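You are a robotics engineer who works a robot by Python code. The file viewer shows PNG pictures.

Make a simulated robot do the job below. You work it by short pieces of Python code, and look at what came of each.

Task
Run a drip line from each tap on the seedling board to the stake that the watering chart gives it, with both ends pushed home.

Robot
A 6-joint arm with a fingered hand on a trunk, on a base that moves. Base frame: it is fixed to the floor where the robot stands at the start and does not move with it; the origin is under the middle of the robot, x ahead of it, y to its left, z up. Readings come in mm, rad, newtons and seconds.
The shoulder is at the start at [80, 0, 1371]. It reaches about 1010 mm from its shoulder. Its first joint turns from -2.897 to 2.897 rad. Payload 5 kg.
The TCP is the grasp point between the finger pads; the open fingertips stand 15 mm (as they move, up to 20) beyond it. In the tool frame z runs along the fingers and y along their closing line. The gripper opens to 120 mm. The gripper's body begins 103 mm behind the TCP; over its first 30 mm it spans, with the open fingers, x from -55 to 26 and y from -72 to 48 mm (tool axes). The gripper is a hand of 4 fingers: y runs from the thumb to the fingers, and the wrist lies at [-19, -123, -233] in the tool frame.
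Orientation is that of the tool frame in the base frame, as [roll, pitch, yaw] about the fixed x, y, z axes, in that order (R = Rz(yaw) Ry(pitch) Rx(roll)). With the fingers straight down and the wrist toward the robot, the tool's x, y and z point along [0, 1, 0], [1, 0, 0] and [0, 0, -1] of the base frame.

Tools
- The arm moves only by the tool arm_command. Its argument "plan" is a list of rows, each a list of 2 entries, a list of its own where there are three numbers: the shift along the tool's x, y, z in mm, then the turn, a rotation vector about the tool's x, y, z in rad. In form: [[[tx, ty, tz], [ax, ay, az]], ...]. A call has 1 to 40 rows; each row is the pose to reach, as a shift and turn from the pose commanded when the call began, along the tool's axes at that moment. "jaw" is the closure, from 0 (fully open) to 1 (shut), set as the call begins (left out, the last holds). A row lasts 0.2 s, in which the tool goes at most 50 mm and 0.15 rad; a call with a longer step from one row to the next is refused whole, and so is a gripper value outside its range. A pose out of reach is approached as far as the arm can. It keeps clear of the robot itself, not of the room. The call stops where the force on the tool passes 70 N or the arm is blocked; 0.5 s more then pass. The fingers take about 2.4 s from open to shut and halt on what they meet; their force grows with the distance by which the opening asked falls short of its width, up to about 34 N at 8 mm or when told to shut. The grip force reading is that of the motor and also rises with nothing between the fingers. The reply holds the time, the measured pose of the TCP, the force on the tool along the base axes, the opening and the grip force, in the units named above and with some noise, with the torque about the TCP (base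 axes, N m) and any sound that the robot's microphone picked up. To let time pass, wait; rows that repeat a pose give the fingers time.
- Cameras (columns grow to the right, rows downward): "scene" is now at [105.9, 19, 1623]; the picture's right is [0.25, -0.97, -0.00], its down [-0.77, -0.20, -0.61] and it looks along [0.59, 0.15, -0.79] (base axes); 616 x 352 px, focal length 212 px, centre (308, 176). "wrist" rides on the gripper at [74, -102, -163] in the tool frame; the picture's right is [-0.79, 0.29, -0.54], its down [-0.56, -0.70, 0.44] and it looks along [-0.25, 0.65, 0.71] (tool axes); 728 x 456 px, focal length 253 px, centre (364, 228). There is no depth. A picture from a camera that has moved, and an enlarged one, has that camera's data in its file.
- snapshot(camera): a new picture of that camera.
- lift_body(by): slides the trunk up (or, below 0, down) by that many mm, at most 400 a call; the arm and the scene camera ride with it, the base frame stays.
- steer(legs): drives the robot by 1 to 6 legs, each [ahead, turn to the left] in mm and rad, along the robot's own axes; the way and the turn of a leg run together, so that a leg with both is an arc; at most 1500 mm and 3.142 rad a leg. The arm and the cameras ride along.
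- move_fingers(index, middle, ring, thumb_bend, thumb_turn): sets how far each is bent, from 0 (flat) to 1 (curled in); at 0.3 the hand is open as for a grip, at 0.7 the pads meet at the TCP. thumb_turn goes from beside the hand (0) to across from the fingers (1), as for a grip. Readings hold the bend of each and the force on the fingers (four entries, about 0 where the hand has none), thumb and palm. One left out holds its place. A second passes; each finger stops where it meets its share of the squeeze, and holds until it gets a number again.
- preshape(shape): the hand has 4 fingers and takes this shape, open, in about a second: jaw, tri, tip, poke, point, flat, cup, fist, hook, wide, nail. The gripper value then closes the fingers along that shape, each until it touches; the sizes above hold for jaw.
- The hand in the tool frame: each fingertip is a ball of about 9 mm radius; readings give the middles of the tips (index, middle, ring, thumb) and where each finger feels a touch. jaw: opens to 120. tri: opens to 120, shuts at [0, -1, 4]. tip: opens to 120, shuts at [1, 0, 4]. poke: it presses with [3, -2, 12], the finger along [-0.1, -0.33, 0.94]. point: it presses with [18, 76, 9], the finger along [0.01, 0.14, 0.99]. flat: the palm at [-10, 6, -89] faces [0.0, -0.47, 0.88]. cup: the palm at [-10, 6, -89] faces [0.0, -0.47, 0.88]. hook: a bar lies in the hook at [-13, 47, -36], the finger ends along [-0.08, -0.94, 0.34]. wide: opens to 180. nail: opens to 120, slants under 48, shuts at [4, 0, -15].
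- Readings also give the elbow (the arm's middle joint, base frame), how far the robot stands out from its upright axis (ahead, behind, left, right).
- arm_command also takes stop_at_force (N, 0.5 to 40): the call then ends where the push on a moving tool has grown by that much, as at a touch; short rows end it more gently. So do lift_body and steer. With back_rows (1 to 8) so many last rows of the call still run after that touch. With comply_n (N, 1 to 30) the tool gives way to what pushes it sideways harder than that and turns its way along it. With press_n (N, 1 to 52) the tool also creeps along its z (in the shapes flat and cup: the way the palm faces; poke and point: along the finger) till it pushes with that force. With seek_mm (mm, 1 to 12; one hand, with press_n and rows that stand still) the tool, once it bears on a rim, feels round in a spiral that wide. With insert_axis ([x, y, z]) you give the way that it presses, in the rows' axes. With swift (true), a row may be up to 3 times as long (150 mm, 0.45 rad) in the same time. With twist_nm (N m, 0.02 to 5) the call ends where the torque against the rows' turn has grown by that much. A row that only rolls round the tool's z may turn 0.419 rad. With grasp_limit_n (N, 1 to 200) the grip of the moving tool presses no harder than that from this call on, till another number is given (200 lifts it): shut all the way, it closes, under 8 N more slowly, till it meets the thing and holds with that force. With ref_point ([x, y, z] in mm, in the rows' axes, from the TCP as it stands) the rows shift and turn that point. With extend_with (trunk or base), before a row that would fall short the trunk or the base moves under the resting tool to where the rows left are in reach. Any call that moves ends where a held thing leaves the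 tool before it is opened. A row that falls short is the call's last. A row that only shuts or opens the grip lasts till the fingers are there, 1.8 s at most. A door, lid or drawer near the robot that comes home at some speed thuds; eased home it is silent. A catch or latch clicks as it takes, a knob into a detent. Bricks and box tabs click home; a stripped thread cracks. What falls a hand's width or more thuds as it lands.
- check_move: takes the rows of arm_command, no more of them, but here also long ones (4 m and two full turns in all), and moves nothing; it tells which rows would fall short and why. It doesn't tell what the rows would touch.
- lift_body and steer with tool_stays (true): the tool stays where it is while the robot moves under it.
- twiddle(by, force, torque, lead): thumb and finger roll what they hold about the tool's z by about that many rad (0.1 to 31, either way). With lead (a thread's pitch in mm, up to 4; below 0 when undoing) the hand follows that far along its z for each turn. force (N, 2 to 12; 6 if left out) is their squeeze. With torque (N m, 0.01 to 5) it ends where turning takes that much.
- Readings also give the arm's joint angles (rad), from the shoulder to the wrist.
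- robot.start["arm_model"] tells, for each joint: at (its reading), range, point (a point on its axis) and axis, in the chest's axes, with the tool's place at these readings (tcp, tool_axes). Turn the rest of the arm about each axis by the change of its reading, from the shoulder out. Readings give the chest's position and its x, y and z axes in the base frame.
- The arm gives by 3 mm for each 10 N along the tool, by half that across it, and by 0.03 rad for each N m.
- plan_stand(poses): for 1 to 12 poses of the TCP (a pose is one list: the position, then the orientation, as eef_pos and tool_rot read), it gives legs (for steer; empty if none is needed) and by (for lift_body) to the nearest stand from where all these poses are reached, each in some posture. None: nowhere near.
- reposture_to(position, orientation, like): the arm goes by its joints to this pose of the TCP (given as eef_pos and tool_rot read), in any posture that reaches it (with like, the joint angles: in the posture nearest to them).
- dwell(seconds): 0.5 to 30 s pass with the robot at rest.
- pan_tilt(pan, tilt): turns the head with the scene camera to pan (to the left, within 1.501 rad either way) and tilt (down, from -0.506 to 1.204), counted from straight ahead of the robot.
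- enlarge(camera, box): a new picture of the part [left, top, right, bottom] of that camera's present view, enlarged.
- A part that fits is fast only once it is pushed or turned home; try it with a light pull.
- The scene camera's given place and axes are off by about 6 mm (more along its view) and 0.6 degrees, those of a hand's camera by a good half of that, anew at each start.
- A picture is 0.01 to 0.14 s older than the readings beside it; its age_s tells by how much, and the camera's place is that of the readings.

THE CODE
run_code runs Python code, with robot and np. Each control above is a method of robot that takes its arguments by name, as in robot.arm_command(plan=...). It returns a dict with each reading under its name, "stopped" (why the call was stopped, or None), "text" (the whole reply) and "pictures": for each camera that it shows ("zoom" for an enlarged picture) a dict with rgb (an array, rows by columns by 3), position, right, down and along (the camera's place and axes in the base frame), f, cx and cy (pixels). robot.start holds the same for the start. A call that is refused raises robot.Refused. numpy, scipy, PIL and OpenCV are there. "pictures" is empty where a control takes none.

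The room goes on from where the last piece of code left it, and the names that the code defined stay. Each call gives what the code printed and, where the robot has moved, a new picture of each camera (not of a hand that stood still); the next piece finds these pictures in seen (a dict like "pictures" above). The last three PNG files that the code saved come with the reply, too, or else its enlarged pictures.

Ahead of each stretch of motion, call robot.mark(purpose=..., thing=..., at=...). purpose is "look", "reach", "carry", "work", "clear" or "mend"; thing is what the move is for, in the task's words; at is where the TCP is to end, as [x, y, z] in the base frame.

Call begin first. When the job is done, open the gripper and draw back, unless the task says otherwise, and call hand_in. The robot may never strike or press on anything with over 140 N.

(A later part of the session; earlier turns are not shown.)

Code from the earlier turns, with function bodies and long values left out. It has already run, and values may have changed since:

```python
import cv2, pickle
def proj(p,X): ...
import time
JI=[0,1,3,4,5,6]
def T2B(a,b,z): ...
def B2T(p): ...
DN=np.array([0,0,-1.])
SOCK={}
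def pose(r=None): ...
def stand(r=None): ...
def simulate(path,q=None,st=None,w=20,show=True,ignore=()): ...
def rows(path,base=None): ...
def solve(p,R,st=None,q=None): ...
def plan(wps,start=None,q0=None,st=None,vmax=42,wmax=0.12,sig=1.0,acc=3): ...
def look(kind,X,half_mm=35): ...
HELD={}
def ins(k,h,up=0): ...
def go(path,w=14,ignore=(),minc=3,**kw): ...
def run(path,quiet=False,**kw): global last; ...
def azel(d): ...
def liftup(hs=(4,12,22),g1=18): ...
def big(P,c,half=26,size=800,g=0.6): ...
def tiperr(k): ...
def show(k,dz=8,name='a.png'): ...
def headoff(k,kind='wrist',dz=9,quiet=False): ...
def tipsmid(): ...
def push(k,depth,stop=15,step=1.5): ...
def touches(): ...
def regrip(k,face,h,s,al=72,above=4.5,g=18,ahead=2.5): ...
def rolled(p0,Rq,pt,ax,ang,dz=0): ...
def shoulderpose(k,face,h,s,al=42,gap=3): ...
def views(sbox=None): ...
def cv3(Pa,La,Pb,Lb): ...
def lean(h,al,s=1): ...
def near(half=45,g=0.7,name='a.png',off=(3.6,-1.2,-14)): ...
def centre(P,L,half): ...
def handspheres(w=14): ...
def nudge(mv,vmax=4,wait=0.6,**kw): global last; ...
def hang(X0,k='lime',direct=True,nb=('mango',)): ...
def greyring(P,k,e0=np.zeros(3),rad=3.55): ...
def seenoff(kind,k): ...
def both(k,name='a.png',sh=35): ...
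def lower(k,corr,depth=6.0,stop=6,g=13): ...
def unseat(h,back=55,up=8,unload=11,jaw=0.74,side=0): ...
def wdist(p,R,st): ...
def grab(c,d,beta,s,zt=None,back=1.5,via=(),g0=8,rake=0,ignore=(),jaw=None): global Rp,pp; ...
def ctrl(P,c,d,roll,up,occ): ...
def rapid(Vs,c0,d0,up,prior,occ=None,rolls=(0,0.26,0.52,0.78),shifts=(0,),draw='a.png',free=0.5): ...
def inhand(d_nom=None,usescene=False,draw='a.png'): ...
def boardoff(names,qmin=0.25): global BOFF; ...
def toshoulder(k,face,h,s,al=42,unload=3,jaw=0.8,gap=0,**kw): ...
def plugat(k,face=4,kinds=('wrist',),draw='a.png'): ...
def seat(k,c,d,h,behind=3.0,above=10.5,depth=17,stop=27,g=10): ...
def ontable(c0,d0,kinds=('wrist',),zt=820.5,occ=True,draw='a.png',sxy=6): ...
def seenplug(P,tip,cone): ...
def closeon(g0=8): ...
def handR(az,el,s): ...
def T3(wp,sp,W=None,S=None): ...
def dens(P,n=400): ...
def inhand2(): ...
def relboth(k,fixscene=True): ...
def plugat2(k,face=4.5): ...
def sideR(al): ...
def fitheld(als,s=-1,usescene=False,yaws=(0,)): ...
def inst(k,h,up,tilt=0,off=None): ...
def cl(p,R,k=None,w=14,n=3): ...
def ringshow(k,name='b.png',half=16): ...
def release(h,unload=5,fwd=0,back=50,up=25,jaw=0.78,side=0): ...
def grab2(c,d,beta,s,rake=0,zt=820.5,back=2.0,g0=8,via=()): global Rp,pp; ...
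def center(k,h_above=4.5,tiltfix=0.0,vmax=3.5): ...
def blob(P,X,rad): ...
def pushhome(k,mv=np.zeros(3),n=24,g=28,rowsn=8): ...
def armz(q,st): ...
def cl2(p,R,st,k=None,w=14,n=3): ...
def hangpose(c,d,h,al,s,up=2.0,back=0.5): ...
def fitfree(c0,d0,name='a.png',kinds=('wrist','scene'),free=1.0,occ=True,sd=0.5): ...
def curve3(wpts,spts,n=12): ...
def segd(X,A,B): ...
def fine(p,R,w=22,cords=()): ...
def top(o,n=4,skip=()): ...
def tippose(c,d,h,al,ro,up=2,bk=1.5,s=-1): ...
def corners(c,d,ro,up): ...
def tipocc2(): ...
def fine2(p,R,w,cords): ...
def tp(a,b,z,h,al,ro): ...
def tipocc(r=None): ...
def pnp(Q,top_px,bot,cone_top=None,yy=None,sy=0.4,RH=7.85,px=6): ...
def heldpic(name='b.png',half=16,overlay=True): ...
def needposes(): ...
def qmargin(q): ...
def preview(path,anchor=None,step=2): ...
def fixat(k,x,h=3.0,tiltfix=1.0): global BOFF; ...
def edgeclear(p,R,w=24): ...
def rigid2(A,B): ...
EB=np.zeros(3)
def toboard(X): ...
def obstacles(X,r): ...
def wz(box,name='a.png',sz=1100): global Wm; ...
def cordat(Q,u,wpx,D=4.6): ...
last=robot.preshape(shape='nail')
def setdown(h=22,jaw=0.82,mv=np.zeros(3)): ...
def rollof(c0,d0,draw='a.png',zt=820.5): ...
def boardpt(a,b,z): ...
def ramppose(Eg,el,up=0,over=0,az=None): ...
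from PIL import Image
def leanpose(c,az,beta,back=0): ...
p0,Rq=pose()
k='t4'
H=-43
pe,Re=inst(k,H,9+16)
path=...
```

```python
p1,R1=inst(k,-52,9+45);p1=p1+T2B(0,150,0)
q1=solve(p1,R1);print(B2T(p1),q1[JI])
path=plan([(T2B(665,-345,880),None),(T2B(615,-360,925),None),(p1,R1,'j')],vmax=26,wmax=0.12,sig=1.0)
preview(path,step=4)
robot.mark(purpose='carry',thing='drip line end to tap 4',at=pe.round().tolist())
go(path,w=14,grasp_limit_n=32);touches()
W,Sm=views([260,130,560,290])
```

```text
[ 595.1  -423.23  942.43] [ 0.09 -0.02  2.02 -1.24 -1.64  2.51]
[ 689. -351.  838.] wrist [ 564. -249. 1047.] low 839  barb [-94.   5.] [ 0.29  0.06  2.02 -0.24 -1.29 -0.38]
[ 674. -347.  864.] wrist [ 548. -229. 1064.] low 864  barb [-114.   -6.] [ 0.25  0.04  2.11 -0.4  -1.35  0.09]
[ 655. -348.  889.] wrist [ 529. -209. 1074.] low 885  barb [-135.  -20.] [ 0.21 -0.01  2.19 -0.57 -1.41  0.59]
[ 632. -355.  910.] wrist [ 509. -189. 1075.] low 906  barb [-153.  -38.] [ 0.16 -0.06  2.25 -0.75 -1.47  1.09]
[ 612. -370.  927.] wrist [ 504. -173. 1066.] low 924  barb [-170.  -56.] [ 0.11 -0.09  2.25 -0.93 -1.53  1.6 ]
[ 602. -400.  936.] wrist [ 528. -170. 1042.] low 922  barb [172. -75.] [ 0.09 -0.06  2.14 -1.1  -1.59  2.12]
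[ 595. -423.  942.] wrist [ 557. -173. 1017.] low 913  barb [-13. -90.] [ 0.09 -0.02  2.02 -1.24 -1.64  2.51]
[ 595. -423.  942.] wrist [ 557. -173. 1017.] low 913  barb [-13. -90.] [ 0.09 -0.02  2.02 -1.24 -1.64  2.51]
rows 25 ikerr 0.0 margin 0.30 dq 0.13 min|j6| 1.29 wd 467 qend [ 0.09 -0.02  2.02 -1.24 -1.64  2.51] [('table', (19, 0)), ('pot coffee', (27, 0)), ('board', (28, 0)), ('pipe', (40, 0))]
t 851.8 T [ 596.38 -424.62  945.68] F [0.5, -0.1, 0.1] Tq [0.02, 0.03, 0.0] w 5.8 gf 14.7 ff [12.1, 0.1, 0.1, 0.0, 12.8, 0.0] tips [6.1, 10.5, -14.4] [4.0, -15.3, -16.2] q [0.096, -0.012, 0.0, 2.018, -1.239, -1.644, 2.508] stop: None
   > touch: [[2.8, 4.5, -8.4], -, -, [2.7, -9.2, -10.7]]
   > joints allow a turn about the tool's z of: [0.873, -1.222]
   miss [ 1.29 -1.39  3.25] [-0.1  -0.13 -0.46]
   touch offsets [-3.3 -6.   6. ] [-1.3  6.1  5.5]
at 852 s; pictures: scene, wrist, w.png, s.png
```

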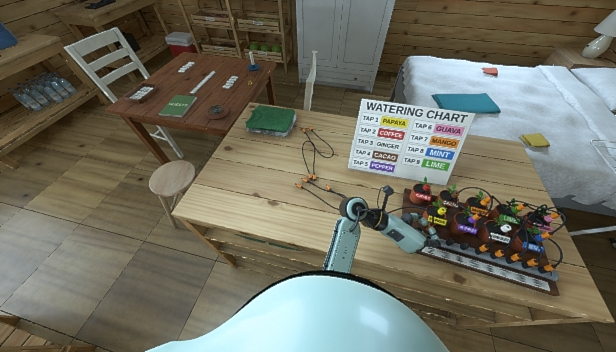

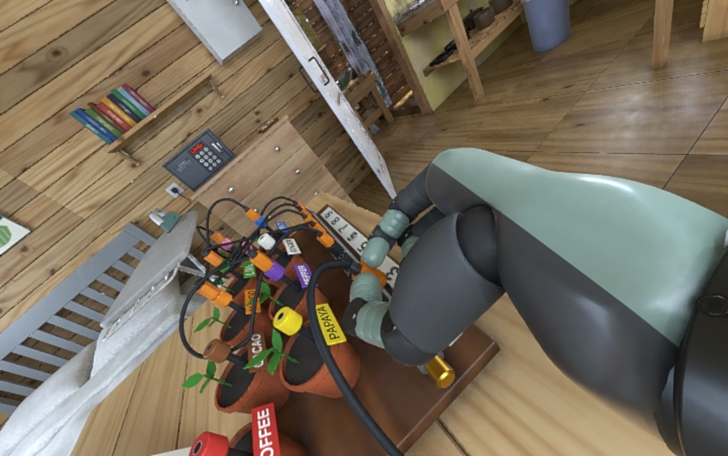

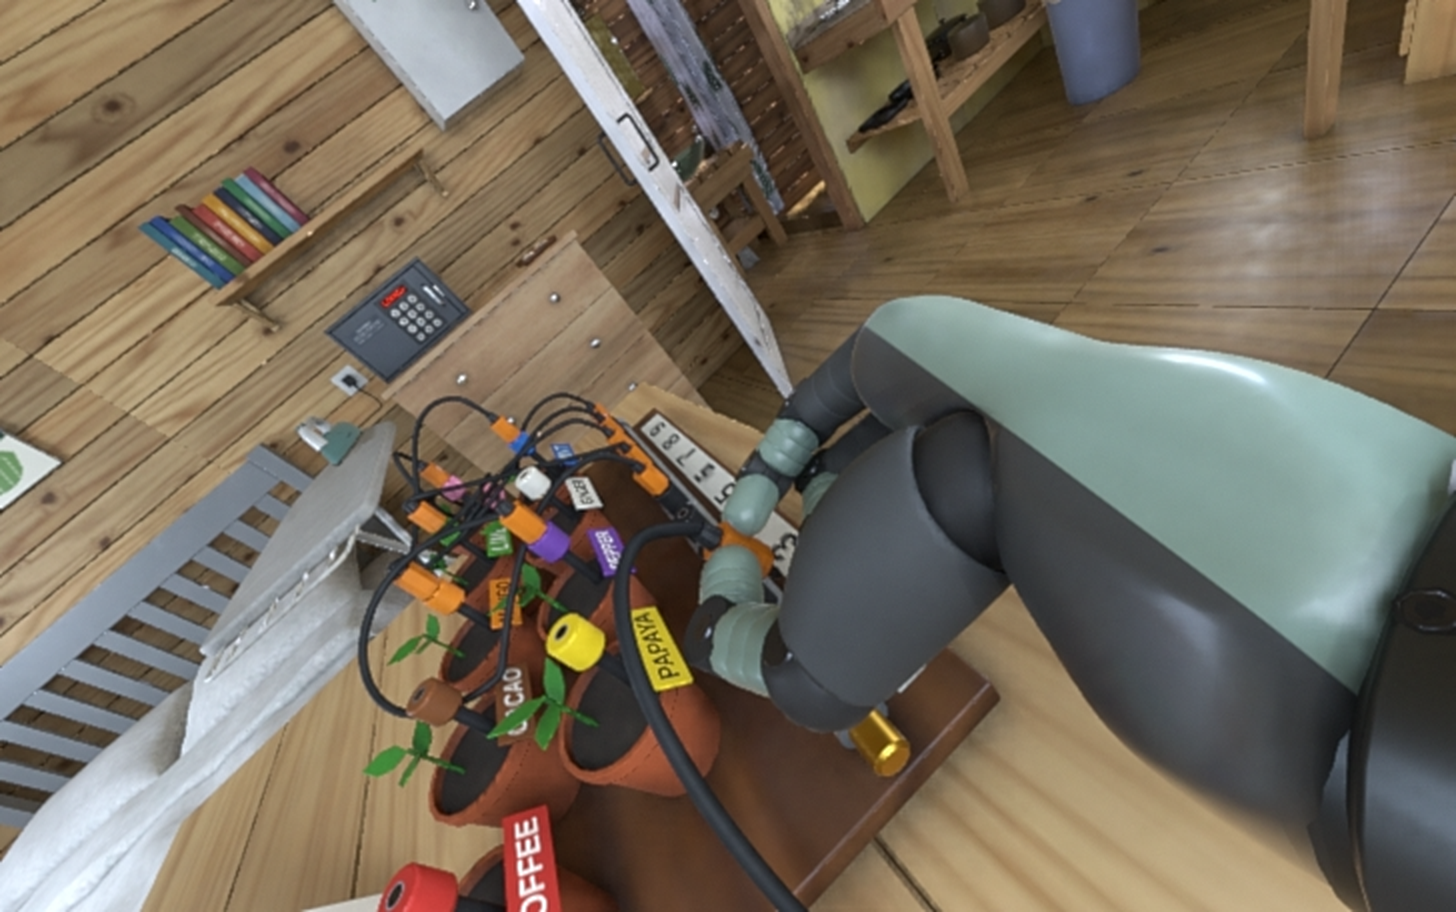

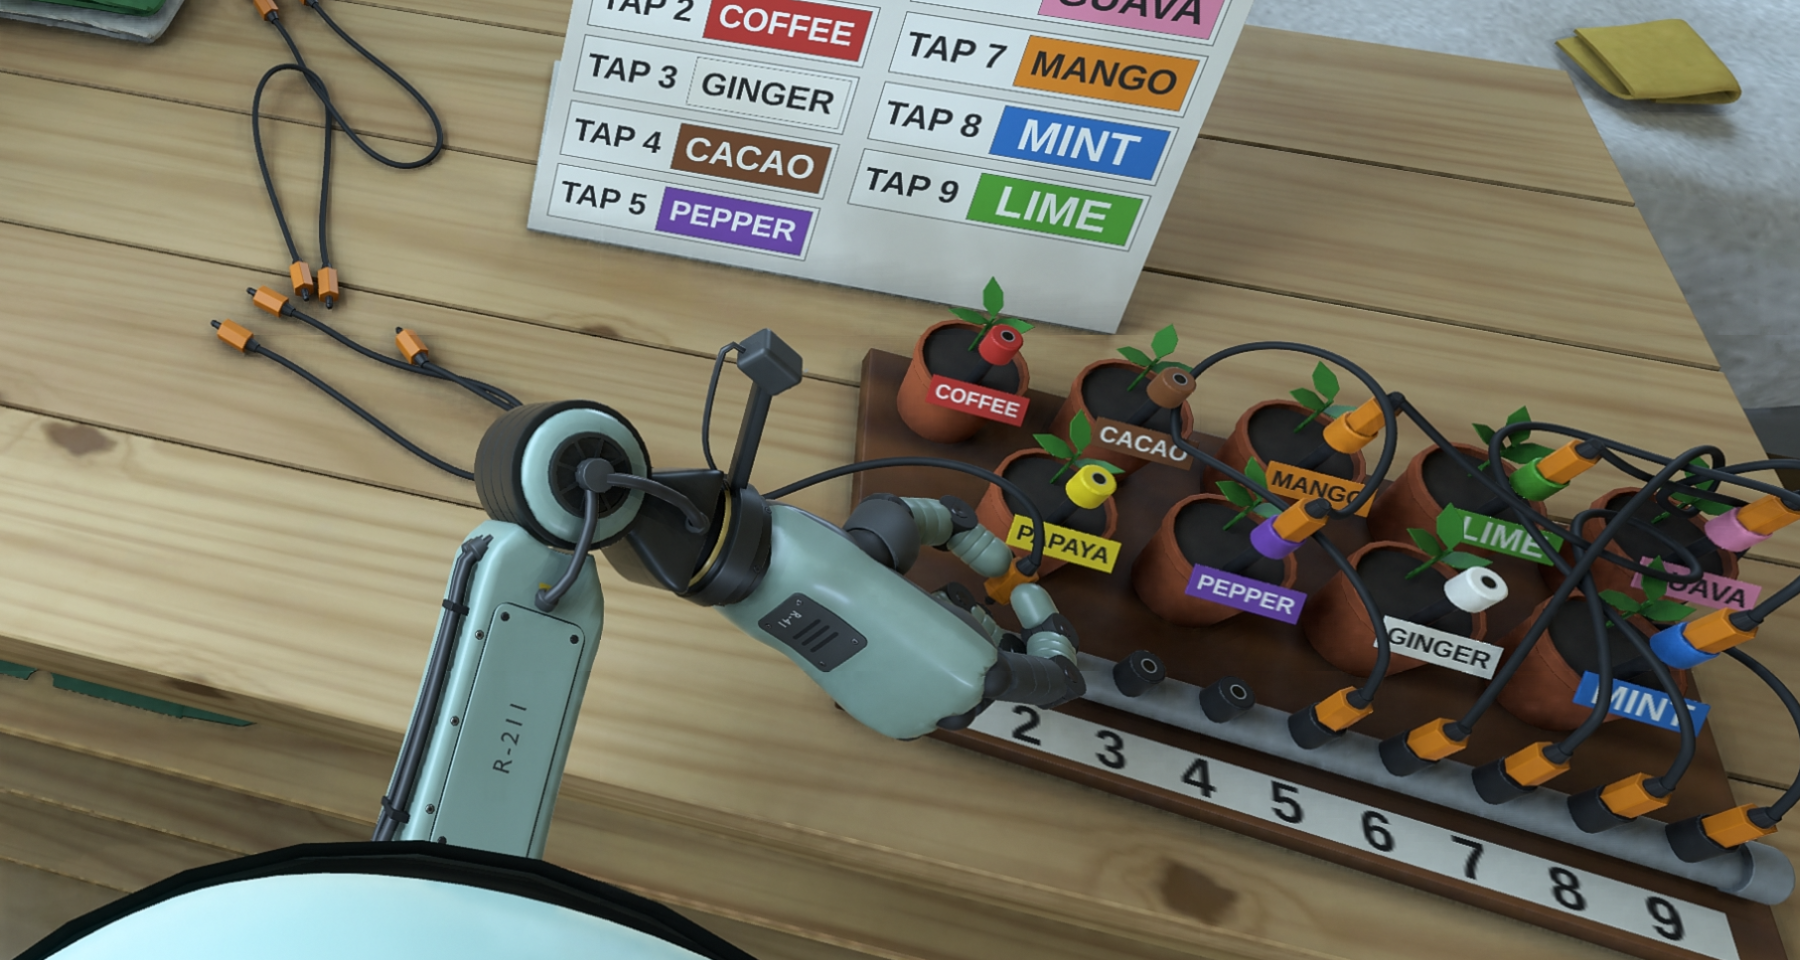

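```python
fitheld([88,96,104],usescene=True)
for H_ in (-30,-38,-45,-52):
    for pitch in (6,10,14,18,22):
        al=np.degrees(np.arctan2(-HELD['d'][0],HELD['d'][2]));tl=al-90+pitch
        p,R=inst('t4',H_,9-4,tilt=tl);print(H_,pitch,'tilt %.0f'%tl,'z el %.0f'%azel(R[:,2])[1],cl2(p,R,stand(),k='t4',w=12))
```

```text
[np.float64(0.55), np.float64(0.54), np.float64(0.46)] held c [  1.31  -1.63 -12.1 ] rel. tips [-3.74  0.77  3.2 ] alpha -87.6 yaw 2.3 roll 49 score 0.55 off [0.59 0.62] tip [-18.65  -0.84 -11.25]
-30 6 tilt 4 z el -6 (array([ 0.68, -0.11,  1.79, -1.17, -0.53,  2.71]), [('t3', 8.4), ('pipe', 9.3), ('t5', 13.3)])
-30 10 tilt 8 z el -10 (array([ 0.68, -0.11,  1.83, -1.02, -0.58,  2.52]), [('t3', 9.5), ('pipe', 10.7), ('t5', 11.8)])
-30 14 tilt 12 z el -14 (array([ 0.67, -0.1 ,  1.86, -0.9 , -0.65,  2.36]), [('t3', 10.3), ('t5', 10.4), ('pipe', 12.1)])
-30 18 tilt 16 z el -18 (array([ 0.67, -0.08,  1.89, -0.81, -0.72,  2.22]), [('t5', 9.0), ('t3', 11.1), ('pipe', 13.6)])
-30 22 tilt 20 z el -22 (array([ 0.67, -0.06,  1.91, -0.73, -0.8 ,  2.11]), [('t5', 7.6), ('t3', 11.9), ('pipe', 15.2)])
-38 6 tilt 4 z el -6 (array([ 0.58, -0.08,  1.75, -1.3 , -0.75,  2.84]), [('pipe', 6.6), ('t3', 8.4), ('t5', 15.5)])
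-38 10 tilt 8 z el -10 (array([ 0.59, -0.07,  1.79, -1.18, -0.78,  2.68]), [('pipe', 8.0), ('t3', 9.9), ('t5', 14.2)])
-38 14 tilt 12 z el -14 (array([ 0.59, -0.06,  1.82, -1.08, -0.83,  2.54]), [('pipe', 9.5), ('t3', 11.2), ('t5', 13.1)])
-38 18 tilt 16 z el -18 (array([ 0.59, -0.04,  1.85, -0.99, -0.89,  2.41]), [('pipe', 11.2), ('t5', 11.9), ('t3', 12.5)])
-38 22 tilt 20 z el -22 (array([ 0.59, -0.03,  1.87, -0.92, -0.96,  2.3 ]), [('t5', 10.3), ('pipe', 12.9), ('pot pepper', 13.3)])
-45 6 tilt 4 z el -6 (array([ 0.52, -0.03,  1.7 , -1.36, -0.93,  2.9 ]), [('pipe', 3.8), ('t3', 8.4), ('t2', 12.1)])
-45 10 tilt 8 z el -10 (array([ 0.52, -0.02,  1.74, -1.26, -0.96,  2.77]), [('pipe', 5.3), ('t3', 10.1), ('pot pepper', 13.3)])
-45 14 tilt 12 z el -14 (array([ 0.52, -0.01,  1.77, -1.18, -1.  ,  2.64]), [('pipe', 7.0), ('t3', 11.6), ('pot pepper', 12.2)])
-45 18 tilt 16 z el -18 (array([ 0.52,  0.  ,  1.8 , -1.1 , -1.04,  2.53]), [('pipe', 8.8), ('pot pepper', 11.1), ('t5', 13.0)])
-45 22 tilt 20 z el -22 (array([ 0.53,  0.02,  1.82, -1.03, -1.1 ,  2.42]), [('pot pepper', 9.9), ('pipe', 10.7), ('t5', 11.8)])
-52 6 tilt 4 z el -6 (array([ 0.46,  0.03,  1.64, -1.4 , -1.1 ,  2.95]), [('pipe', 0.8), ('t1', 1.0), ('t2', 8.4)])
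-52 10 tilt 8 z el -10 (array([ 0.47,  0.03,  1.67, -1.32, -1.12,  2.83]), [('pipe', 2.5), ('t1', 3.6), ('t2', 9.7)])
-52 14 tilt 12 z el -14 (array([ 0.47,  0.04,  1.71, -1.24, -1.15,  2.72]), [('pipe', 4.3), ('t1', 7.1), ('pot pepper', 8.9)])
-52 18 tilt 16 z el -18 (array([ 0.48,  0.06,  1.74, -1.17, -1.19,  2.61]), [('pipe', 6.4), ('pot pepper', 7.9), ('t3', 9.9)])
-52 22 tilt 20 z el -22 (array([ 0.48,  0.07,  1.76, -1.11, -1.24,  2.51]), [('pot pepper', 6.9), ('pipe', 8.4), ('t3', 10.0)])
at 852 s; pictures: a.png
```

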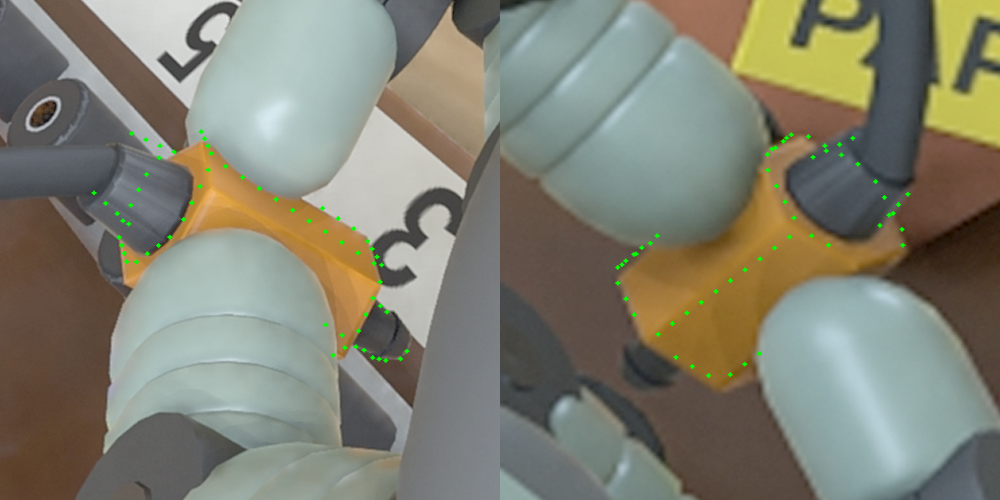

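```python
def fitheld2(als=(80,90,100),yaws=(-8,0,8),dn=(2,4.5),s=-1,usescene=True,dxs=(3,)):
    m=(np.array(last['fingertips'][0])+last['fingertips'][3])/2;p,R=pose();res=[]
    Vs=[look('wrist',p+R@m,30)]+([look('scene',p+R@m,42)] if usescene else [])
    for al in als:
      for yw in yaws:
       for dn_ in dn:
        for dx in dxs:
          d0=np.array([s*np.sin(np.radians(al)),np.sin(np.radians(yw)),np.cos(np.radians(al))]);d0/=np.linalg.norm(d0);n=np.array([-s*d0[2],0,s*d0[0]]);n=n*np.sign(n[2]+1e-9);c0=m+[0,0.6,0]+d0*dx+n*dn_
          def prior(c,d,n=n,d0=d0):
            e=R.T@(c-p)-m;dt=R.T@d;e=e-dt*(e@dt);return np.array([(e[1]-0.6)/0.7,(e@n-2.5)/2.5,0,dt[1]/0.2,(dt@n)/0.3])
          c,d,ro,sc,off=rapid(Vs,p+R@c0,R@d0,R@n,prior,tipocc(),shifts=(0,),free=1.0,draw=None);res.append((sc,c,d,ro,off,n,prior))
    sc,c,d,ro,off,n,prior=max(res,key=lambda t:t[0])
    c,d,ro,sc,off=rapid(Vs,c,d,R@n,prior,tipocc(),rolls=(ro,),free=1.0)
    HELD.update(c=R.T@(c-p),d=R.T@d,roll=ro,Vs=Vs,off=off);dt=HELD['d']
    print(sorted([round(float(r[0]),2) for r in res])[-5:],'held c',HELD['c'],'rel. tips',HELD['c']-m,'alpha %.1f yaw %.1f roll %.0f score %.2f'%(np.degrees(np.arctan2(dt[0],dt[2])),np.degrees(np.arcsin(dt[1])),np.degrees(ro)%60,sc),'off',off,'tip',HELD['c']+20*dt)
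t0=time.time();fitheld2();print(time.time()-t0)
W0=W
wp=[(690,532),(660,532),(635,545),(622,580),(622,630),(635,685),(665,750),(710,820),(760,875),(797,910)]
sp=[(1036,535),(1025,500),(1000,478),(965,465),(925,461),(880,465),(830,476),(790,490)]
for X in curve3(wp,sp): print(B2T(X))
```

```text
[0.65, 0.65, 0.66, 0.66, 0.67] held c [  0.22  -1.2  -10.09] rel. tips [-4.83  1.2   5.21] alpha -88.2 yaw 6.1 roll 0 score 0.65 off [0.29 0.6 ] tip [-19.65   0.91  -9.46]
8.386255025863647
[ 696.4  -492.52  828.7 ]
[ 617.   -409.39  987.72]
[ 635.21 -403.92  975.06]
[ 615.02 -370.71 1011.03]
[ 644.07 -370.82  964.2 ]
[ 648.25 -354.24  945.21]
[ 646.19 -334.43  928.31]
[ 640.57 -323.71  926.47]
at 852 s; pictures: a.png
```

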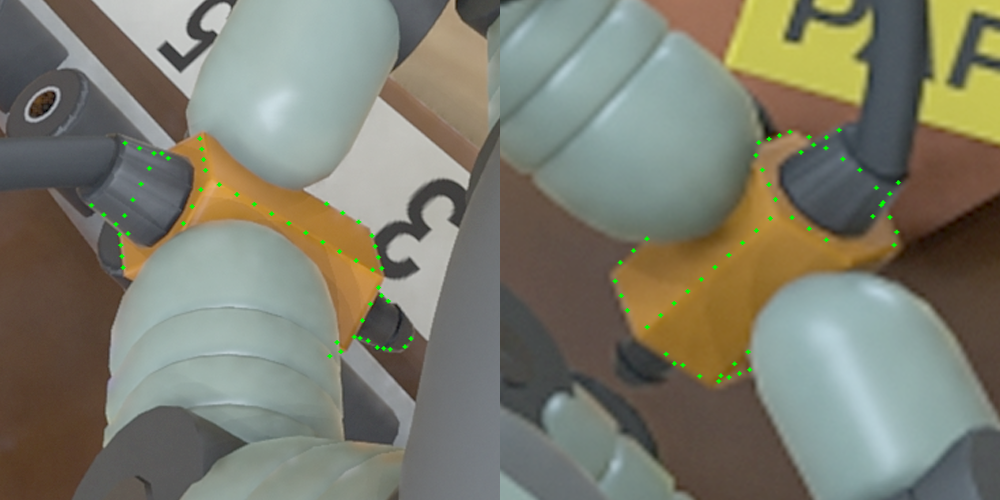

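```python
for H_ in (-25,-32,-40):
    for tl in (0,5,10):
        p,R=inst('t4',H_,0,tilt=tl);print(H_,tl,'z el %.0f'%azel(R[:,2])[1],cl2(p,R,stand(),k='t4',w=12))
H=-33
pe,Re=inst(k,H,9+13,tilt=6)
pn,Rn=pose()
path=plan([(T2B(580,-480,936),None),(T2B(586,-545,924),None),(pe,Re,'j')],vmax=17,wmax=0.1,sig=0.8)
go(path+[path[-1]],w=14,grasp_limit_n=26);touches()
W,Sm=views([260,130,560,290])
e=ringshow(k,half=18)
```

```text
-25 0 z el -2 (array([ 0.74, -0.13,  1.77, -1.13, -0.37,  2.77]), [('t3', 5.8), ('board', 9.2), ('pipe', 10.0)])
-25 5 z el -7 (array([ 0.74, -0.13,  1.82, -0.88, -0.44,  2.47]), [('t3', 6.9), ('pipe', 11.0), ('board', 12.5)])
-25 10 z el -12 (array([ 0.73, -0.12,  1.87, -0.72, -0.54,  2.26]), [('t3', 7.8), ('t5', 10.8), ('pipe', 12.2)])
-32 0 z el -2 (array([ 0.65, -0.11,  1.75, -1.29, -0.56,  2.94]), [('t3', 5.8), ('pipe', 7.6), ('board', 9.3)])
-32 5 z el -7 (array([ 0.65, -0.11,  1.8 , -1.1 , -0.62,  2.7 ]), [('t3', 7.6), ('pipe', 8.5), ('board', 12.5)])
-32 10 z el -12 (array([ 0.65, -0.09,  1.85, -0.95, -0.69,  2.5 ]), [('t3', 8.9), ('pipe', 9.7), ('t5', 13.6)])
-40 0 z el -2 (array([ 0.56, -0.07,  1.71, -1.38, -0.79,  3.02]), [('pipe', 4.2), ('t3', 5.8), ('board', 9.4)])
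-40 5 z el -7 (array([ 0.56, -0.06,  1.76, -1.23, -0.83,  2.83]), [('pipe', 5.2), ('t3', 8.0), ('board', 12.5)])
-40 10 z el -12 (array([ 0.56, -0.05,  1.8 , -1.11, -0.88,  2.66]), [('pipe', 6.4), ('t3', 9.9), ('board', 15.3)])
rows 13 ikerr 0.0 margin 0.39 dq 0.10 min|j6| 0.69 wd 509 qend [ 0.64 -0.1   1.87 -1.02 -0.69  2.59] [('t4', (16, 11)), ('t5', (18, 11)), ('t3', (20, 10)), ('pipe', (21, 12))]
t 855.5 T [ 599.4  -571.7   912.56] F [-0.3, -0.4, -0.5] Tq [0.0, -0.03, -0.03] w 5.4 gf 11.5 ff [10.5, 0.1, 0.0, 0.0, 11.6, 0.0] tips [6.1, 10.5, -14.4] [4.0, -15.3, -16.2] q [0.637, -0.099, 0.0, 1.864, -1.025, -0.684, 2.594] stop: None
   > touch: [[3.0, 4.7, -9.2], -, -, [5.0, -7.9, -9.8]]
   > joints allow a turn about the tool's z of: [1.745, -0.524]
   miss [ 0.43 -0.75 -0.91] [ 0.19 -0.13 -0.13]
   touch offsets [-3.1 -5.8  5.2] [1.  7.4 6.4]
ring [-2.53  1.48  0.  ] 0.0 3.15
at 856 s; pictures: scene, wrist, w.png, s.png, b.png
```

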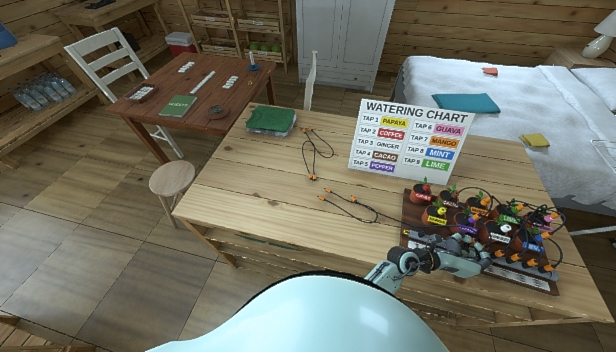

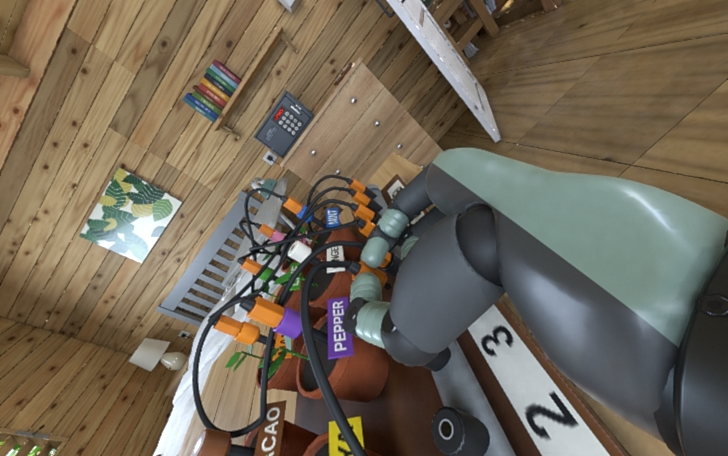

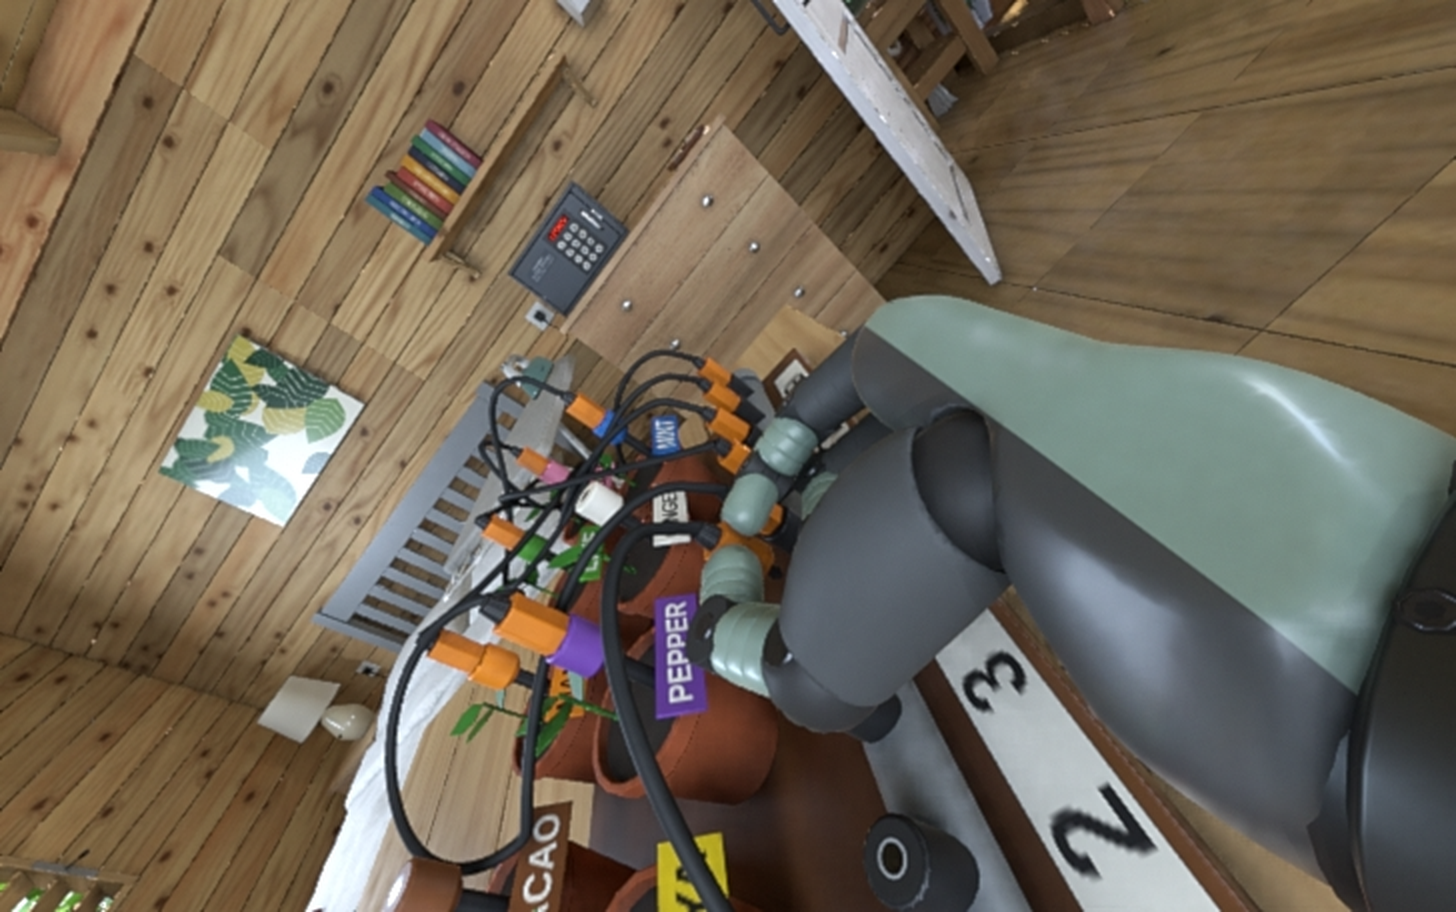

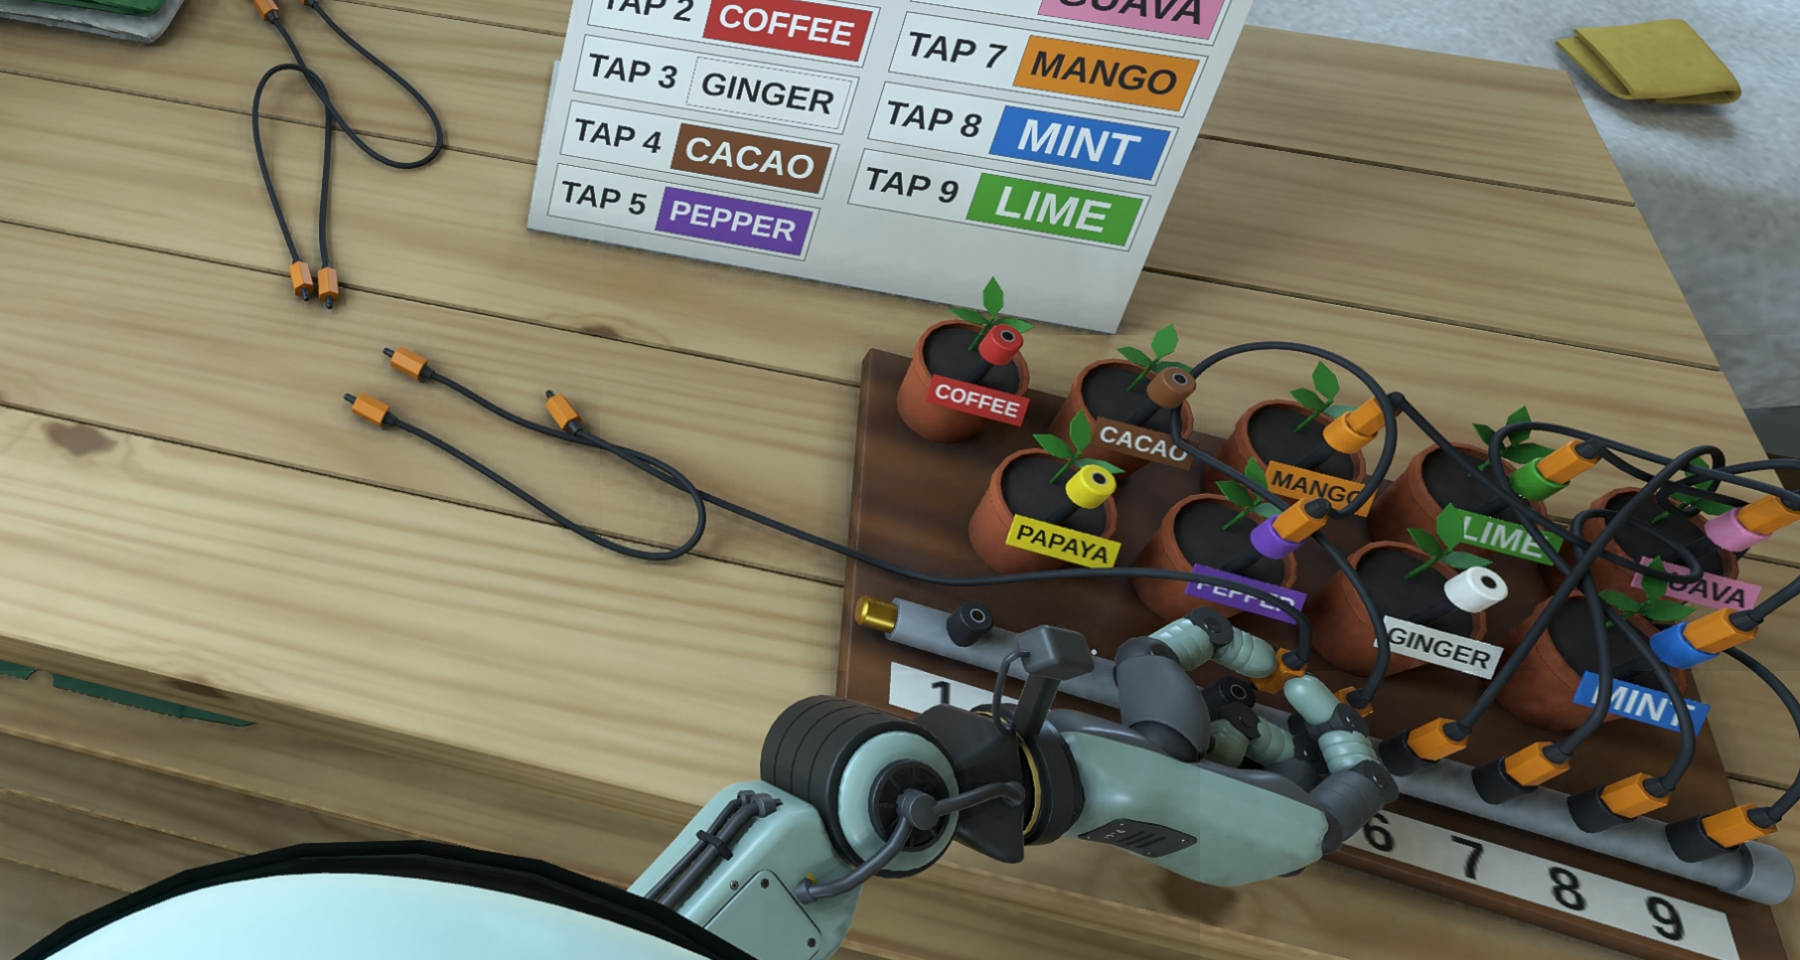

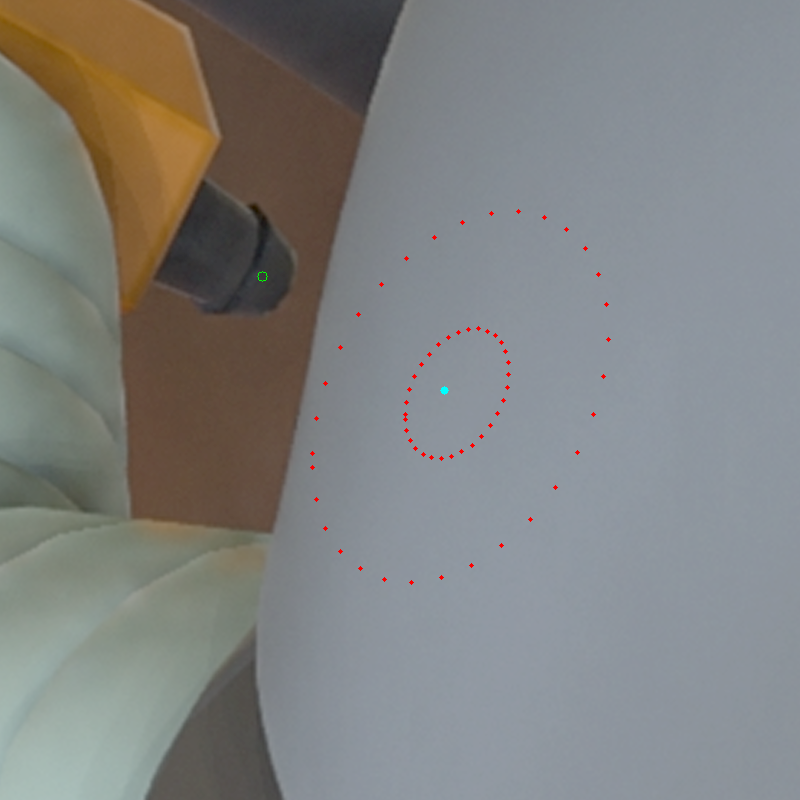

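```python
Pw=look('wrist',SOCK['t2'],25);e=greyring(Pw,'t2',np.zeros(3));print('t2',B2T(e[0]),e[1:])
Ps=look('scene',SOCK['t4'],40);e4=greyring(Ps,'t4',EB);print('t4 scene',B2T(e4[0]),e4[1:])
fitheld2(als=(84,92),yaws=(0,8),dn=(3,5),dxs=(4.5,))
p,R=pose();print('plug dir',azel(R@HELD['d']),'tiperr',B2T(tiperr(k)))
```

```text
t2 [ 0.83 -2.86  0.  ] (np.float64(1.0), np.float64(3.2640273148367935))
t4 scene [ 0.83 -1.99  0.  ] (np.float64(1.0), np.float64(3.1261851590359946))
[0.76, 0.77, 0.77, 0.77, 0.77] held c [  0.94  -1.89 -11.36] rel. tips [-4.11  0.51  3.94] alpha -89.9 yaw 4.9 roll 60 score 0.77 off [-0.24  0.27] tip [-18.98  -0.19 -11.32]
plug dir (np.float64(136.1), np.float64(-82.3)) tiperr [-0.38  1.13 13.1 ]
at 856 s; pictures: a.png
```

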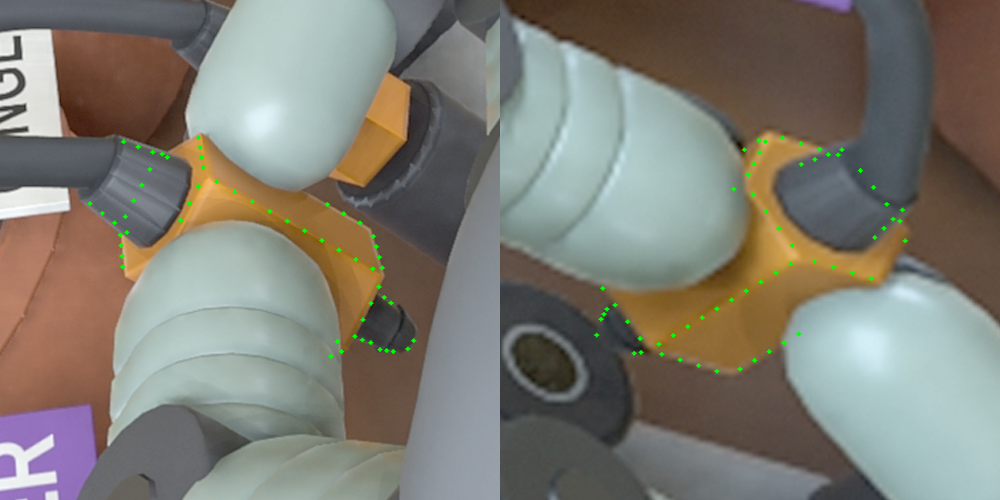

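```python
BOFF=T2B(0.8,-2.4,0)
robot.mark(purpose='work',thing='drip line end into tap 4',at=ins(k,H,0)[0].round().tolist())
center(k,3.2,0.55)
fitheld2(als=(90,),yaws=(5,),dn=(4,),dxs=(4.2,))
p,R=pose();print('plug dir',azel(R@HELD['d']),'tiperr',B2T(tiperr(k)));ringshow(k,half=16)
Ps=HELD['Vs'][1];Qs=big(Ps,SOCK[k]+[0,0,6],16,900,0.6);im=Qs['show'].copy()
for X,col in ((p+R@(HELD['c']+20*HELD['d']),(0,255,0)),(SOCK[k]+BOFF,(255,0,0))): u=proj(Qs,X);cv2.circle(im,(int(u[0]),int(u[1])),5,col,1)
Image.fromarray(im).save('c.png')
```

```text
tiperr [1.17 2.05 3.54] [-0.1, 0.4, -0.5]
[0.69] held c [  0.9   -2.1  -11.59] rel. tips [-3.6   0.5   3.71] alpha -91.3 yaw 3.0 roll 60 score 0.69 off [0.86 0.96] tip [-19.07  -1.07 -12.04]
plug dir (np.float64(120.5), np.float64(-84.5)) tiperr [1.04 3.18 3.58]
ring [ 2.08 -3.18  0.  ] 0.38 3.21
at 858 s; pictures: scene, wrist, a.png, b.png, c.png
```

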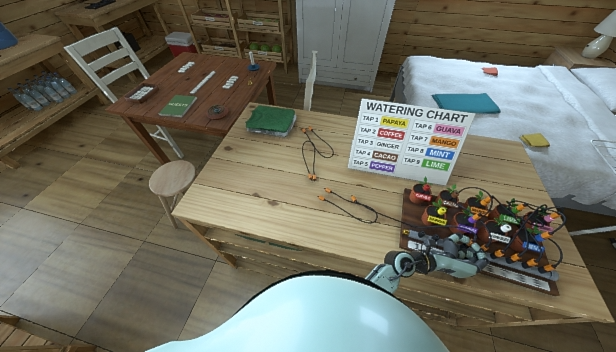

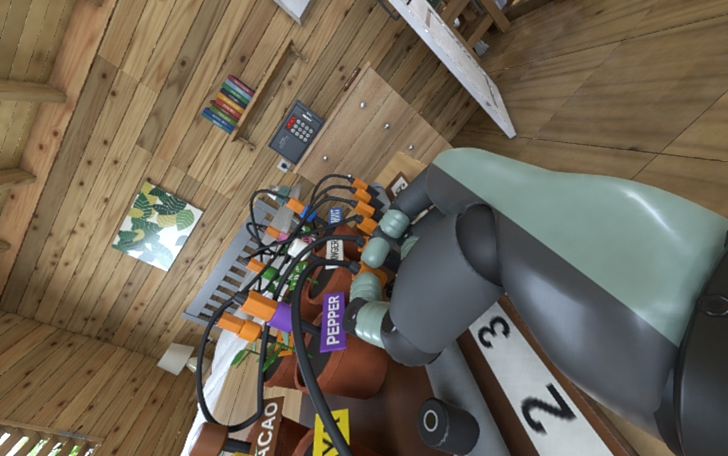

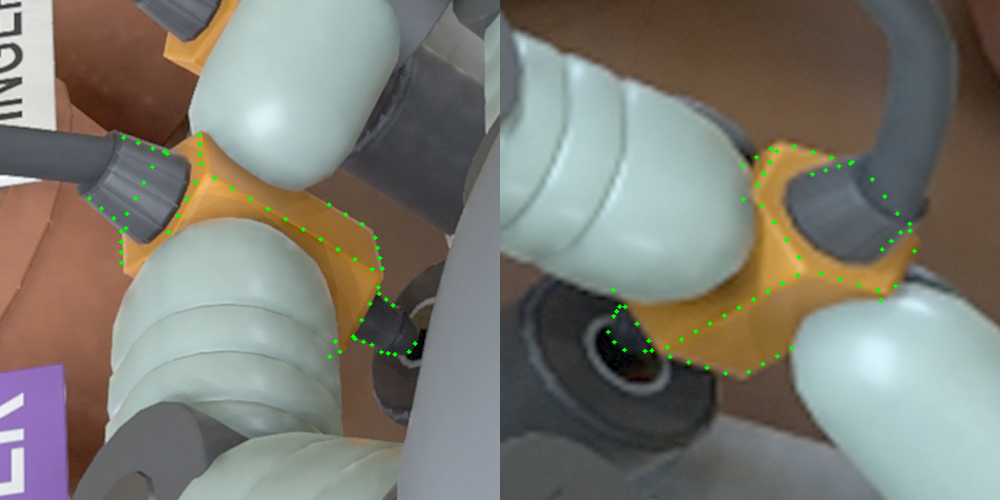

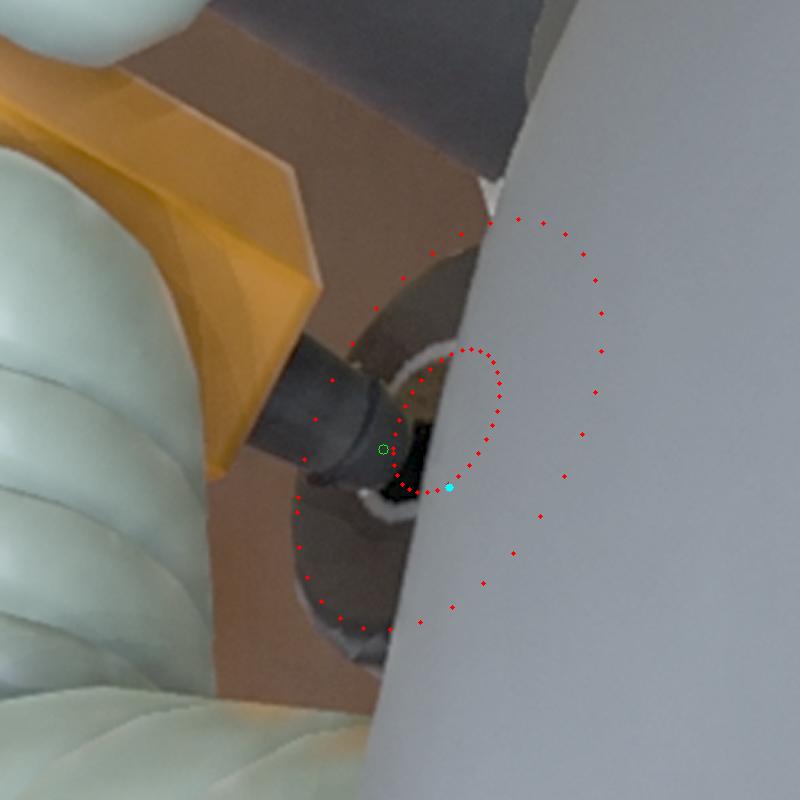

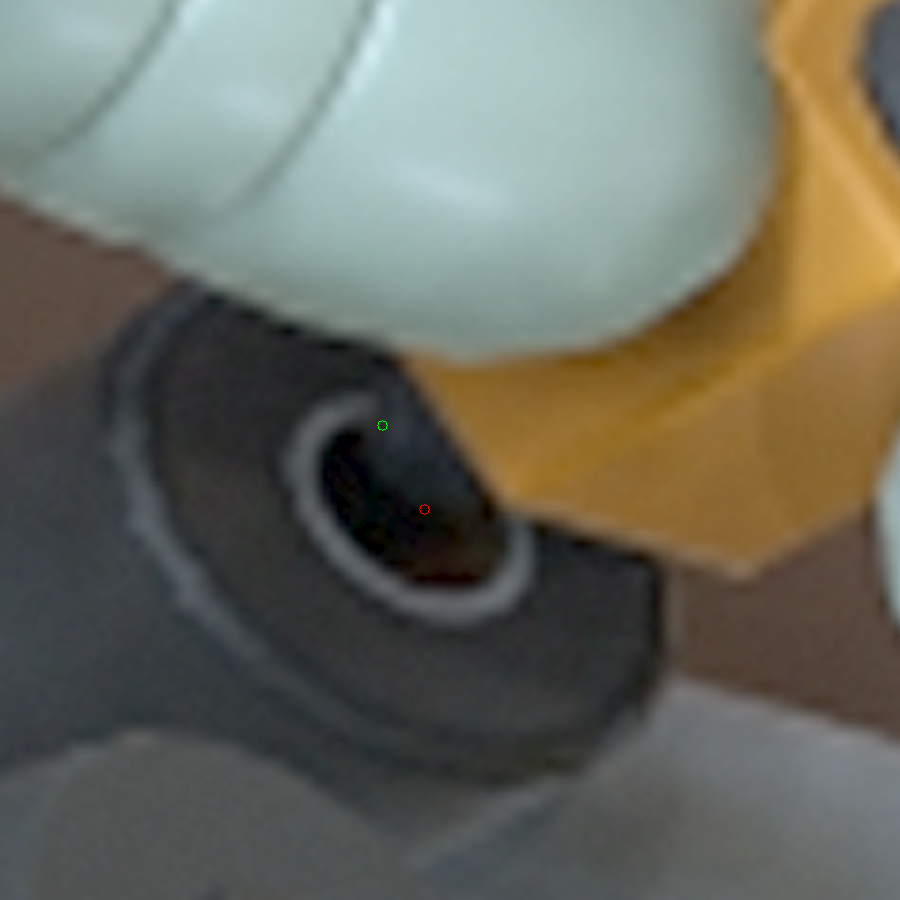

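```python
def reltip(k,uh_w=None,uh_s=None,Qw=None,Qs=None):
    """tip - hole from ring centres given as pixels in the enlarged views"""
    p,R=pose();c=p+R@HELD['c'];d=R@HELD['d'];tip=c+20*d;A=[];b=[]
    for i,(Q,uh) in enumerate(((Qw,uh_w),(Qs,uh_s))):
        s=Q['f']/((c-Q['position'])@Q['along']);ut=proj(Q,tip)+(HELD['off']*s if i else 0)
        J=np.stack([(proj(Q,tip+x)-proj(Q,tip))/s for x in np.eye(3)],1);A.append(J);b.append((ut-np.array(uh))/s)
    x=np.linalg.lstsq(np.vstack(A),np.r_[tuple(b)],rcond=None)[0];print('tip-hole',B2T(x),'resid',np.vstack(A)@x-np.r_[tuple(b)]);return x
Qw=big(look('wrist',SOCK[k]+[0,0,4],25),SOCK[k]+[0,0,4],16,800,0.6)
x=reltip(k,(424,429),(412,508),Qw,Qs)
```

```text
tip-hole [1.43 0.55 1.17] resid [-0.04  0.02 -0.    0.04]
at 858 s; pictures: 3074_zoom.png
```

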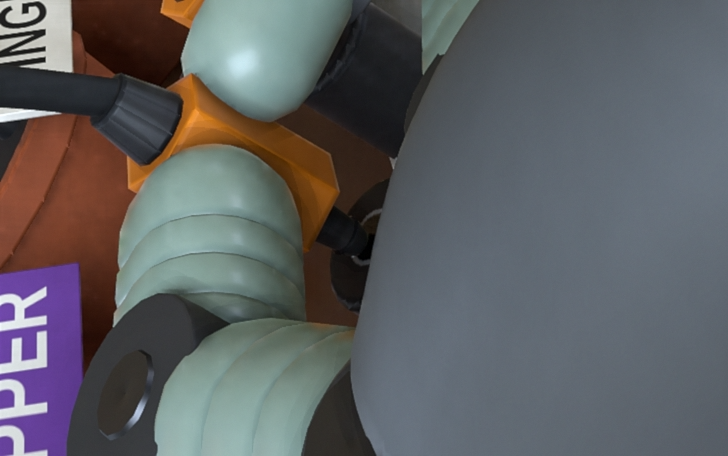

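```python
x=T2B(1.3,0.9,1.6)
p,R=pose();BOFF=p+R@(HELD['c']+20*HELD['d'])-x-SOCK[k];print(B2T(BOFF))
pn,Rn=pose();corr=-x*[1,1,0]
run([(pn+corr*f_-[0,0,z_],Rn) for f_,z_ in ((0.6,0),(1,0.3),(1,1.2),(1,2.6),(1,4.2),(1,5.8),(1,7.4),(1,9),(1,10),(1,10))],stop_at_force=7,grasp_limit_n=26)
print('tip',B2T(tiperr(k)));touches()
fitheld2(als=(86,),yaws=(3,),dn=(4,),dxs=(4.2,));print('tip',B2T(tiperr(k)),azel(pose()[1]@HELD['d']))
```

```text
[ 0.54 -0.12  1.98]
t 860.0 T [ 600.63 -570.04  899.53] F [-0.6, 0.4, 2.2] Tq [0.0, -0.01, 0.04] w 5.3 gf 25.7 ff [24.9, 0.0, 0.1, 0.1, 23.1, 0.0] tips [5.3, 11.0, -15.4] [4.0, -15.3, -16.2] q [0.644, -0.105, 0.0, 1.777, -1.225, -0.599, 2.833] stop: stopped in row 9: the force on the tool changed by as much as was asked; the commanded pose now lies on the row's line, as far along as the tool got
   > touch: [[0.7, 4.9, -8.5], -, -, [3.3, -7.7, -9.7]]
   > joints allow a turn about the tool's z of: [1.92, -0.175]
   > stopped in row 9: the force on the tool changed by as much as was asked; the commanded pose now lies on the row's line, as far along as the tool got
   miss [0.22 0.65 5.57] [-0.18 -0.07  0.03]
tip [ 0.21  0.58 -2.87]
   touch offsets [-4.6 -6.1  6.9] [-0.7  7.6  6.5]
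[0.6] held c [  0.93  -1.5  -10.89] rel. tips [-3.72  0.65  4.91] alpha -90.2 yaw 1.9 roll 3 score 0.58 off [0.89 0.9 ] tip [-19.05  -0.84 -10.96]
tip [ 1.   -0.2  -2.94] (np.float64(105.0), np.float64(-85.0))
at 860 s; pictures: scene, wrist, a.png
```

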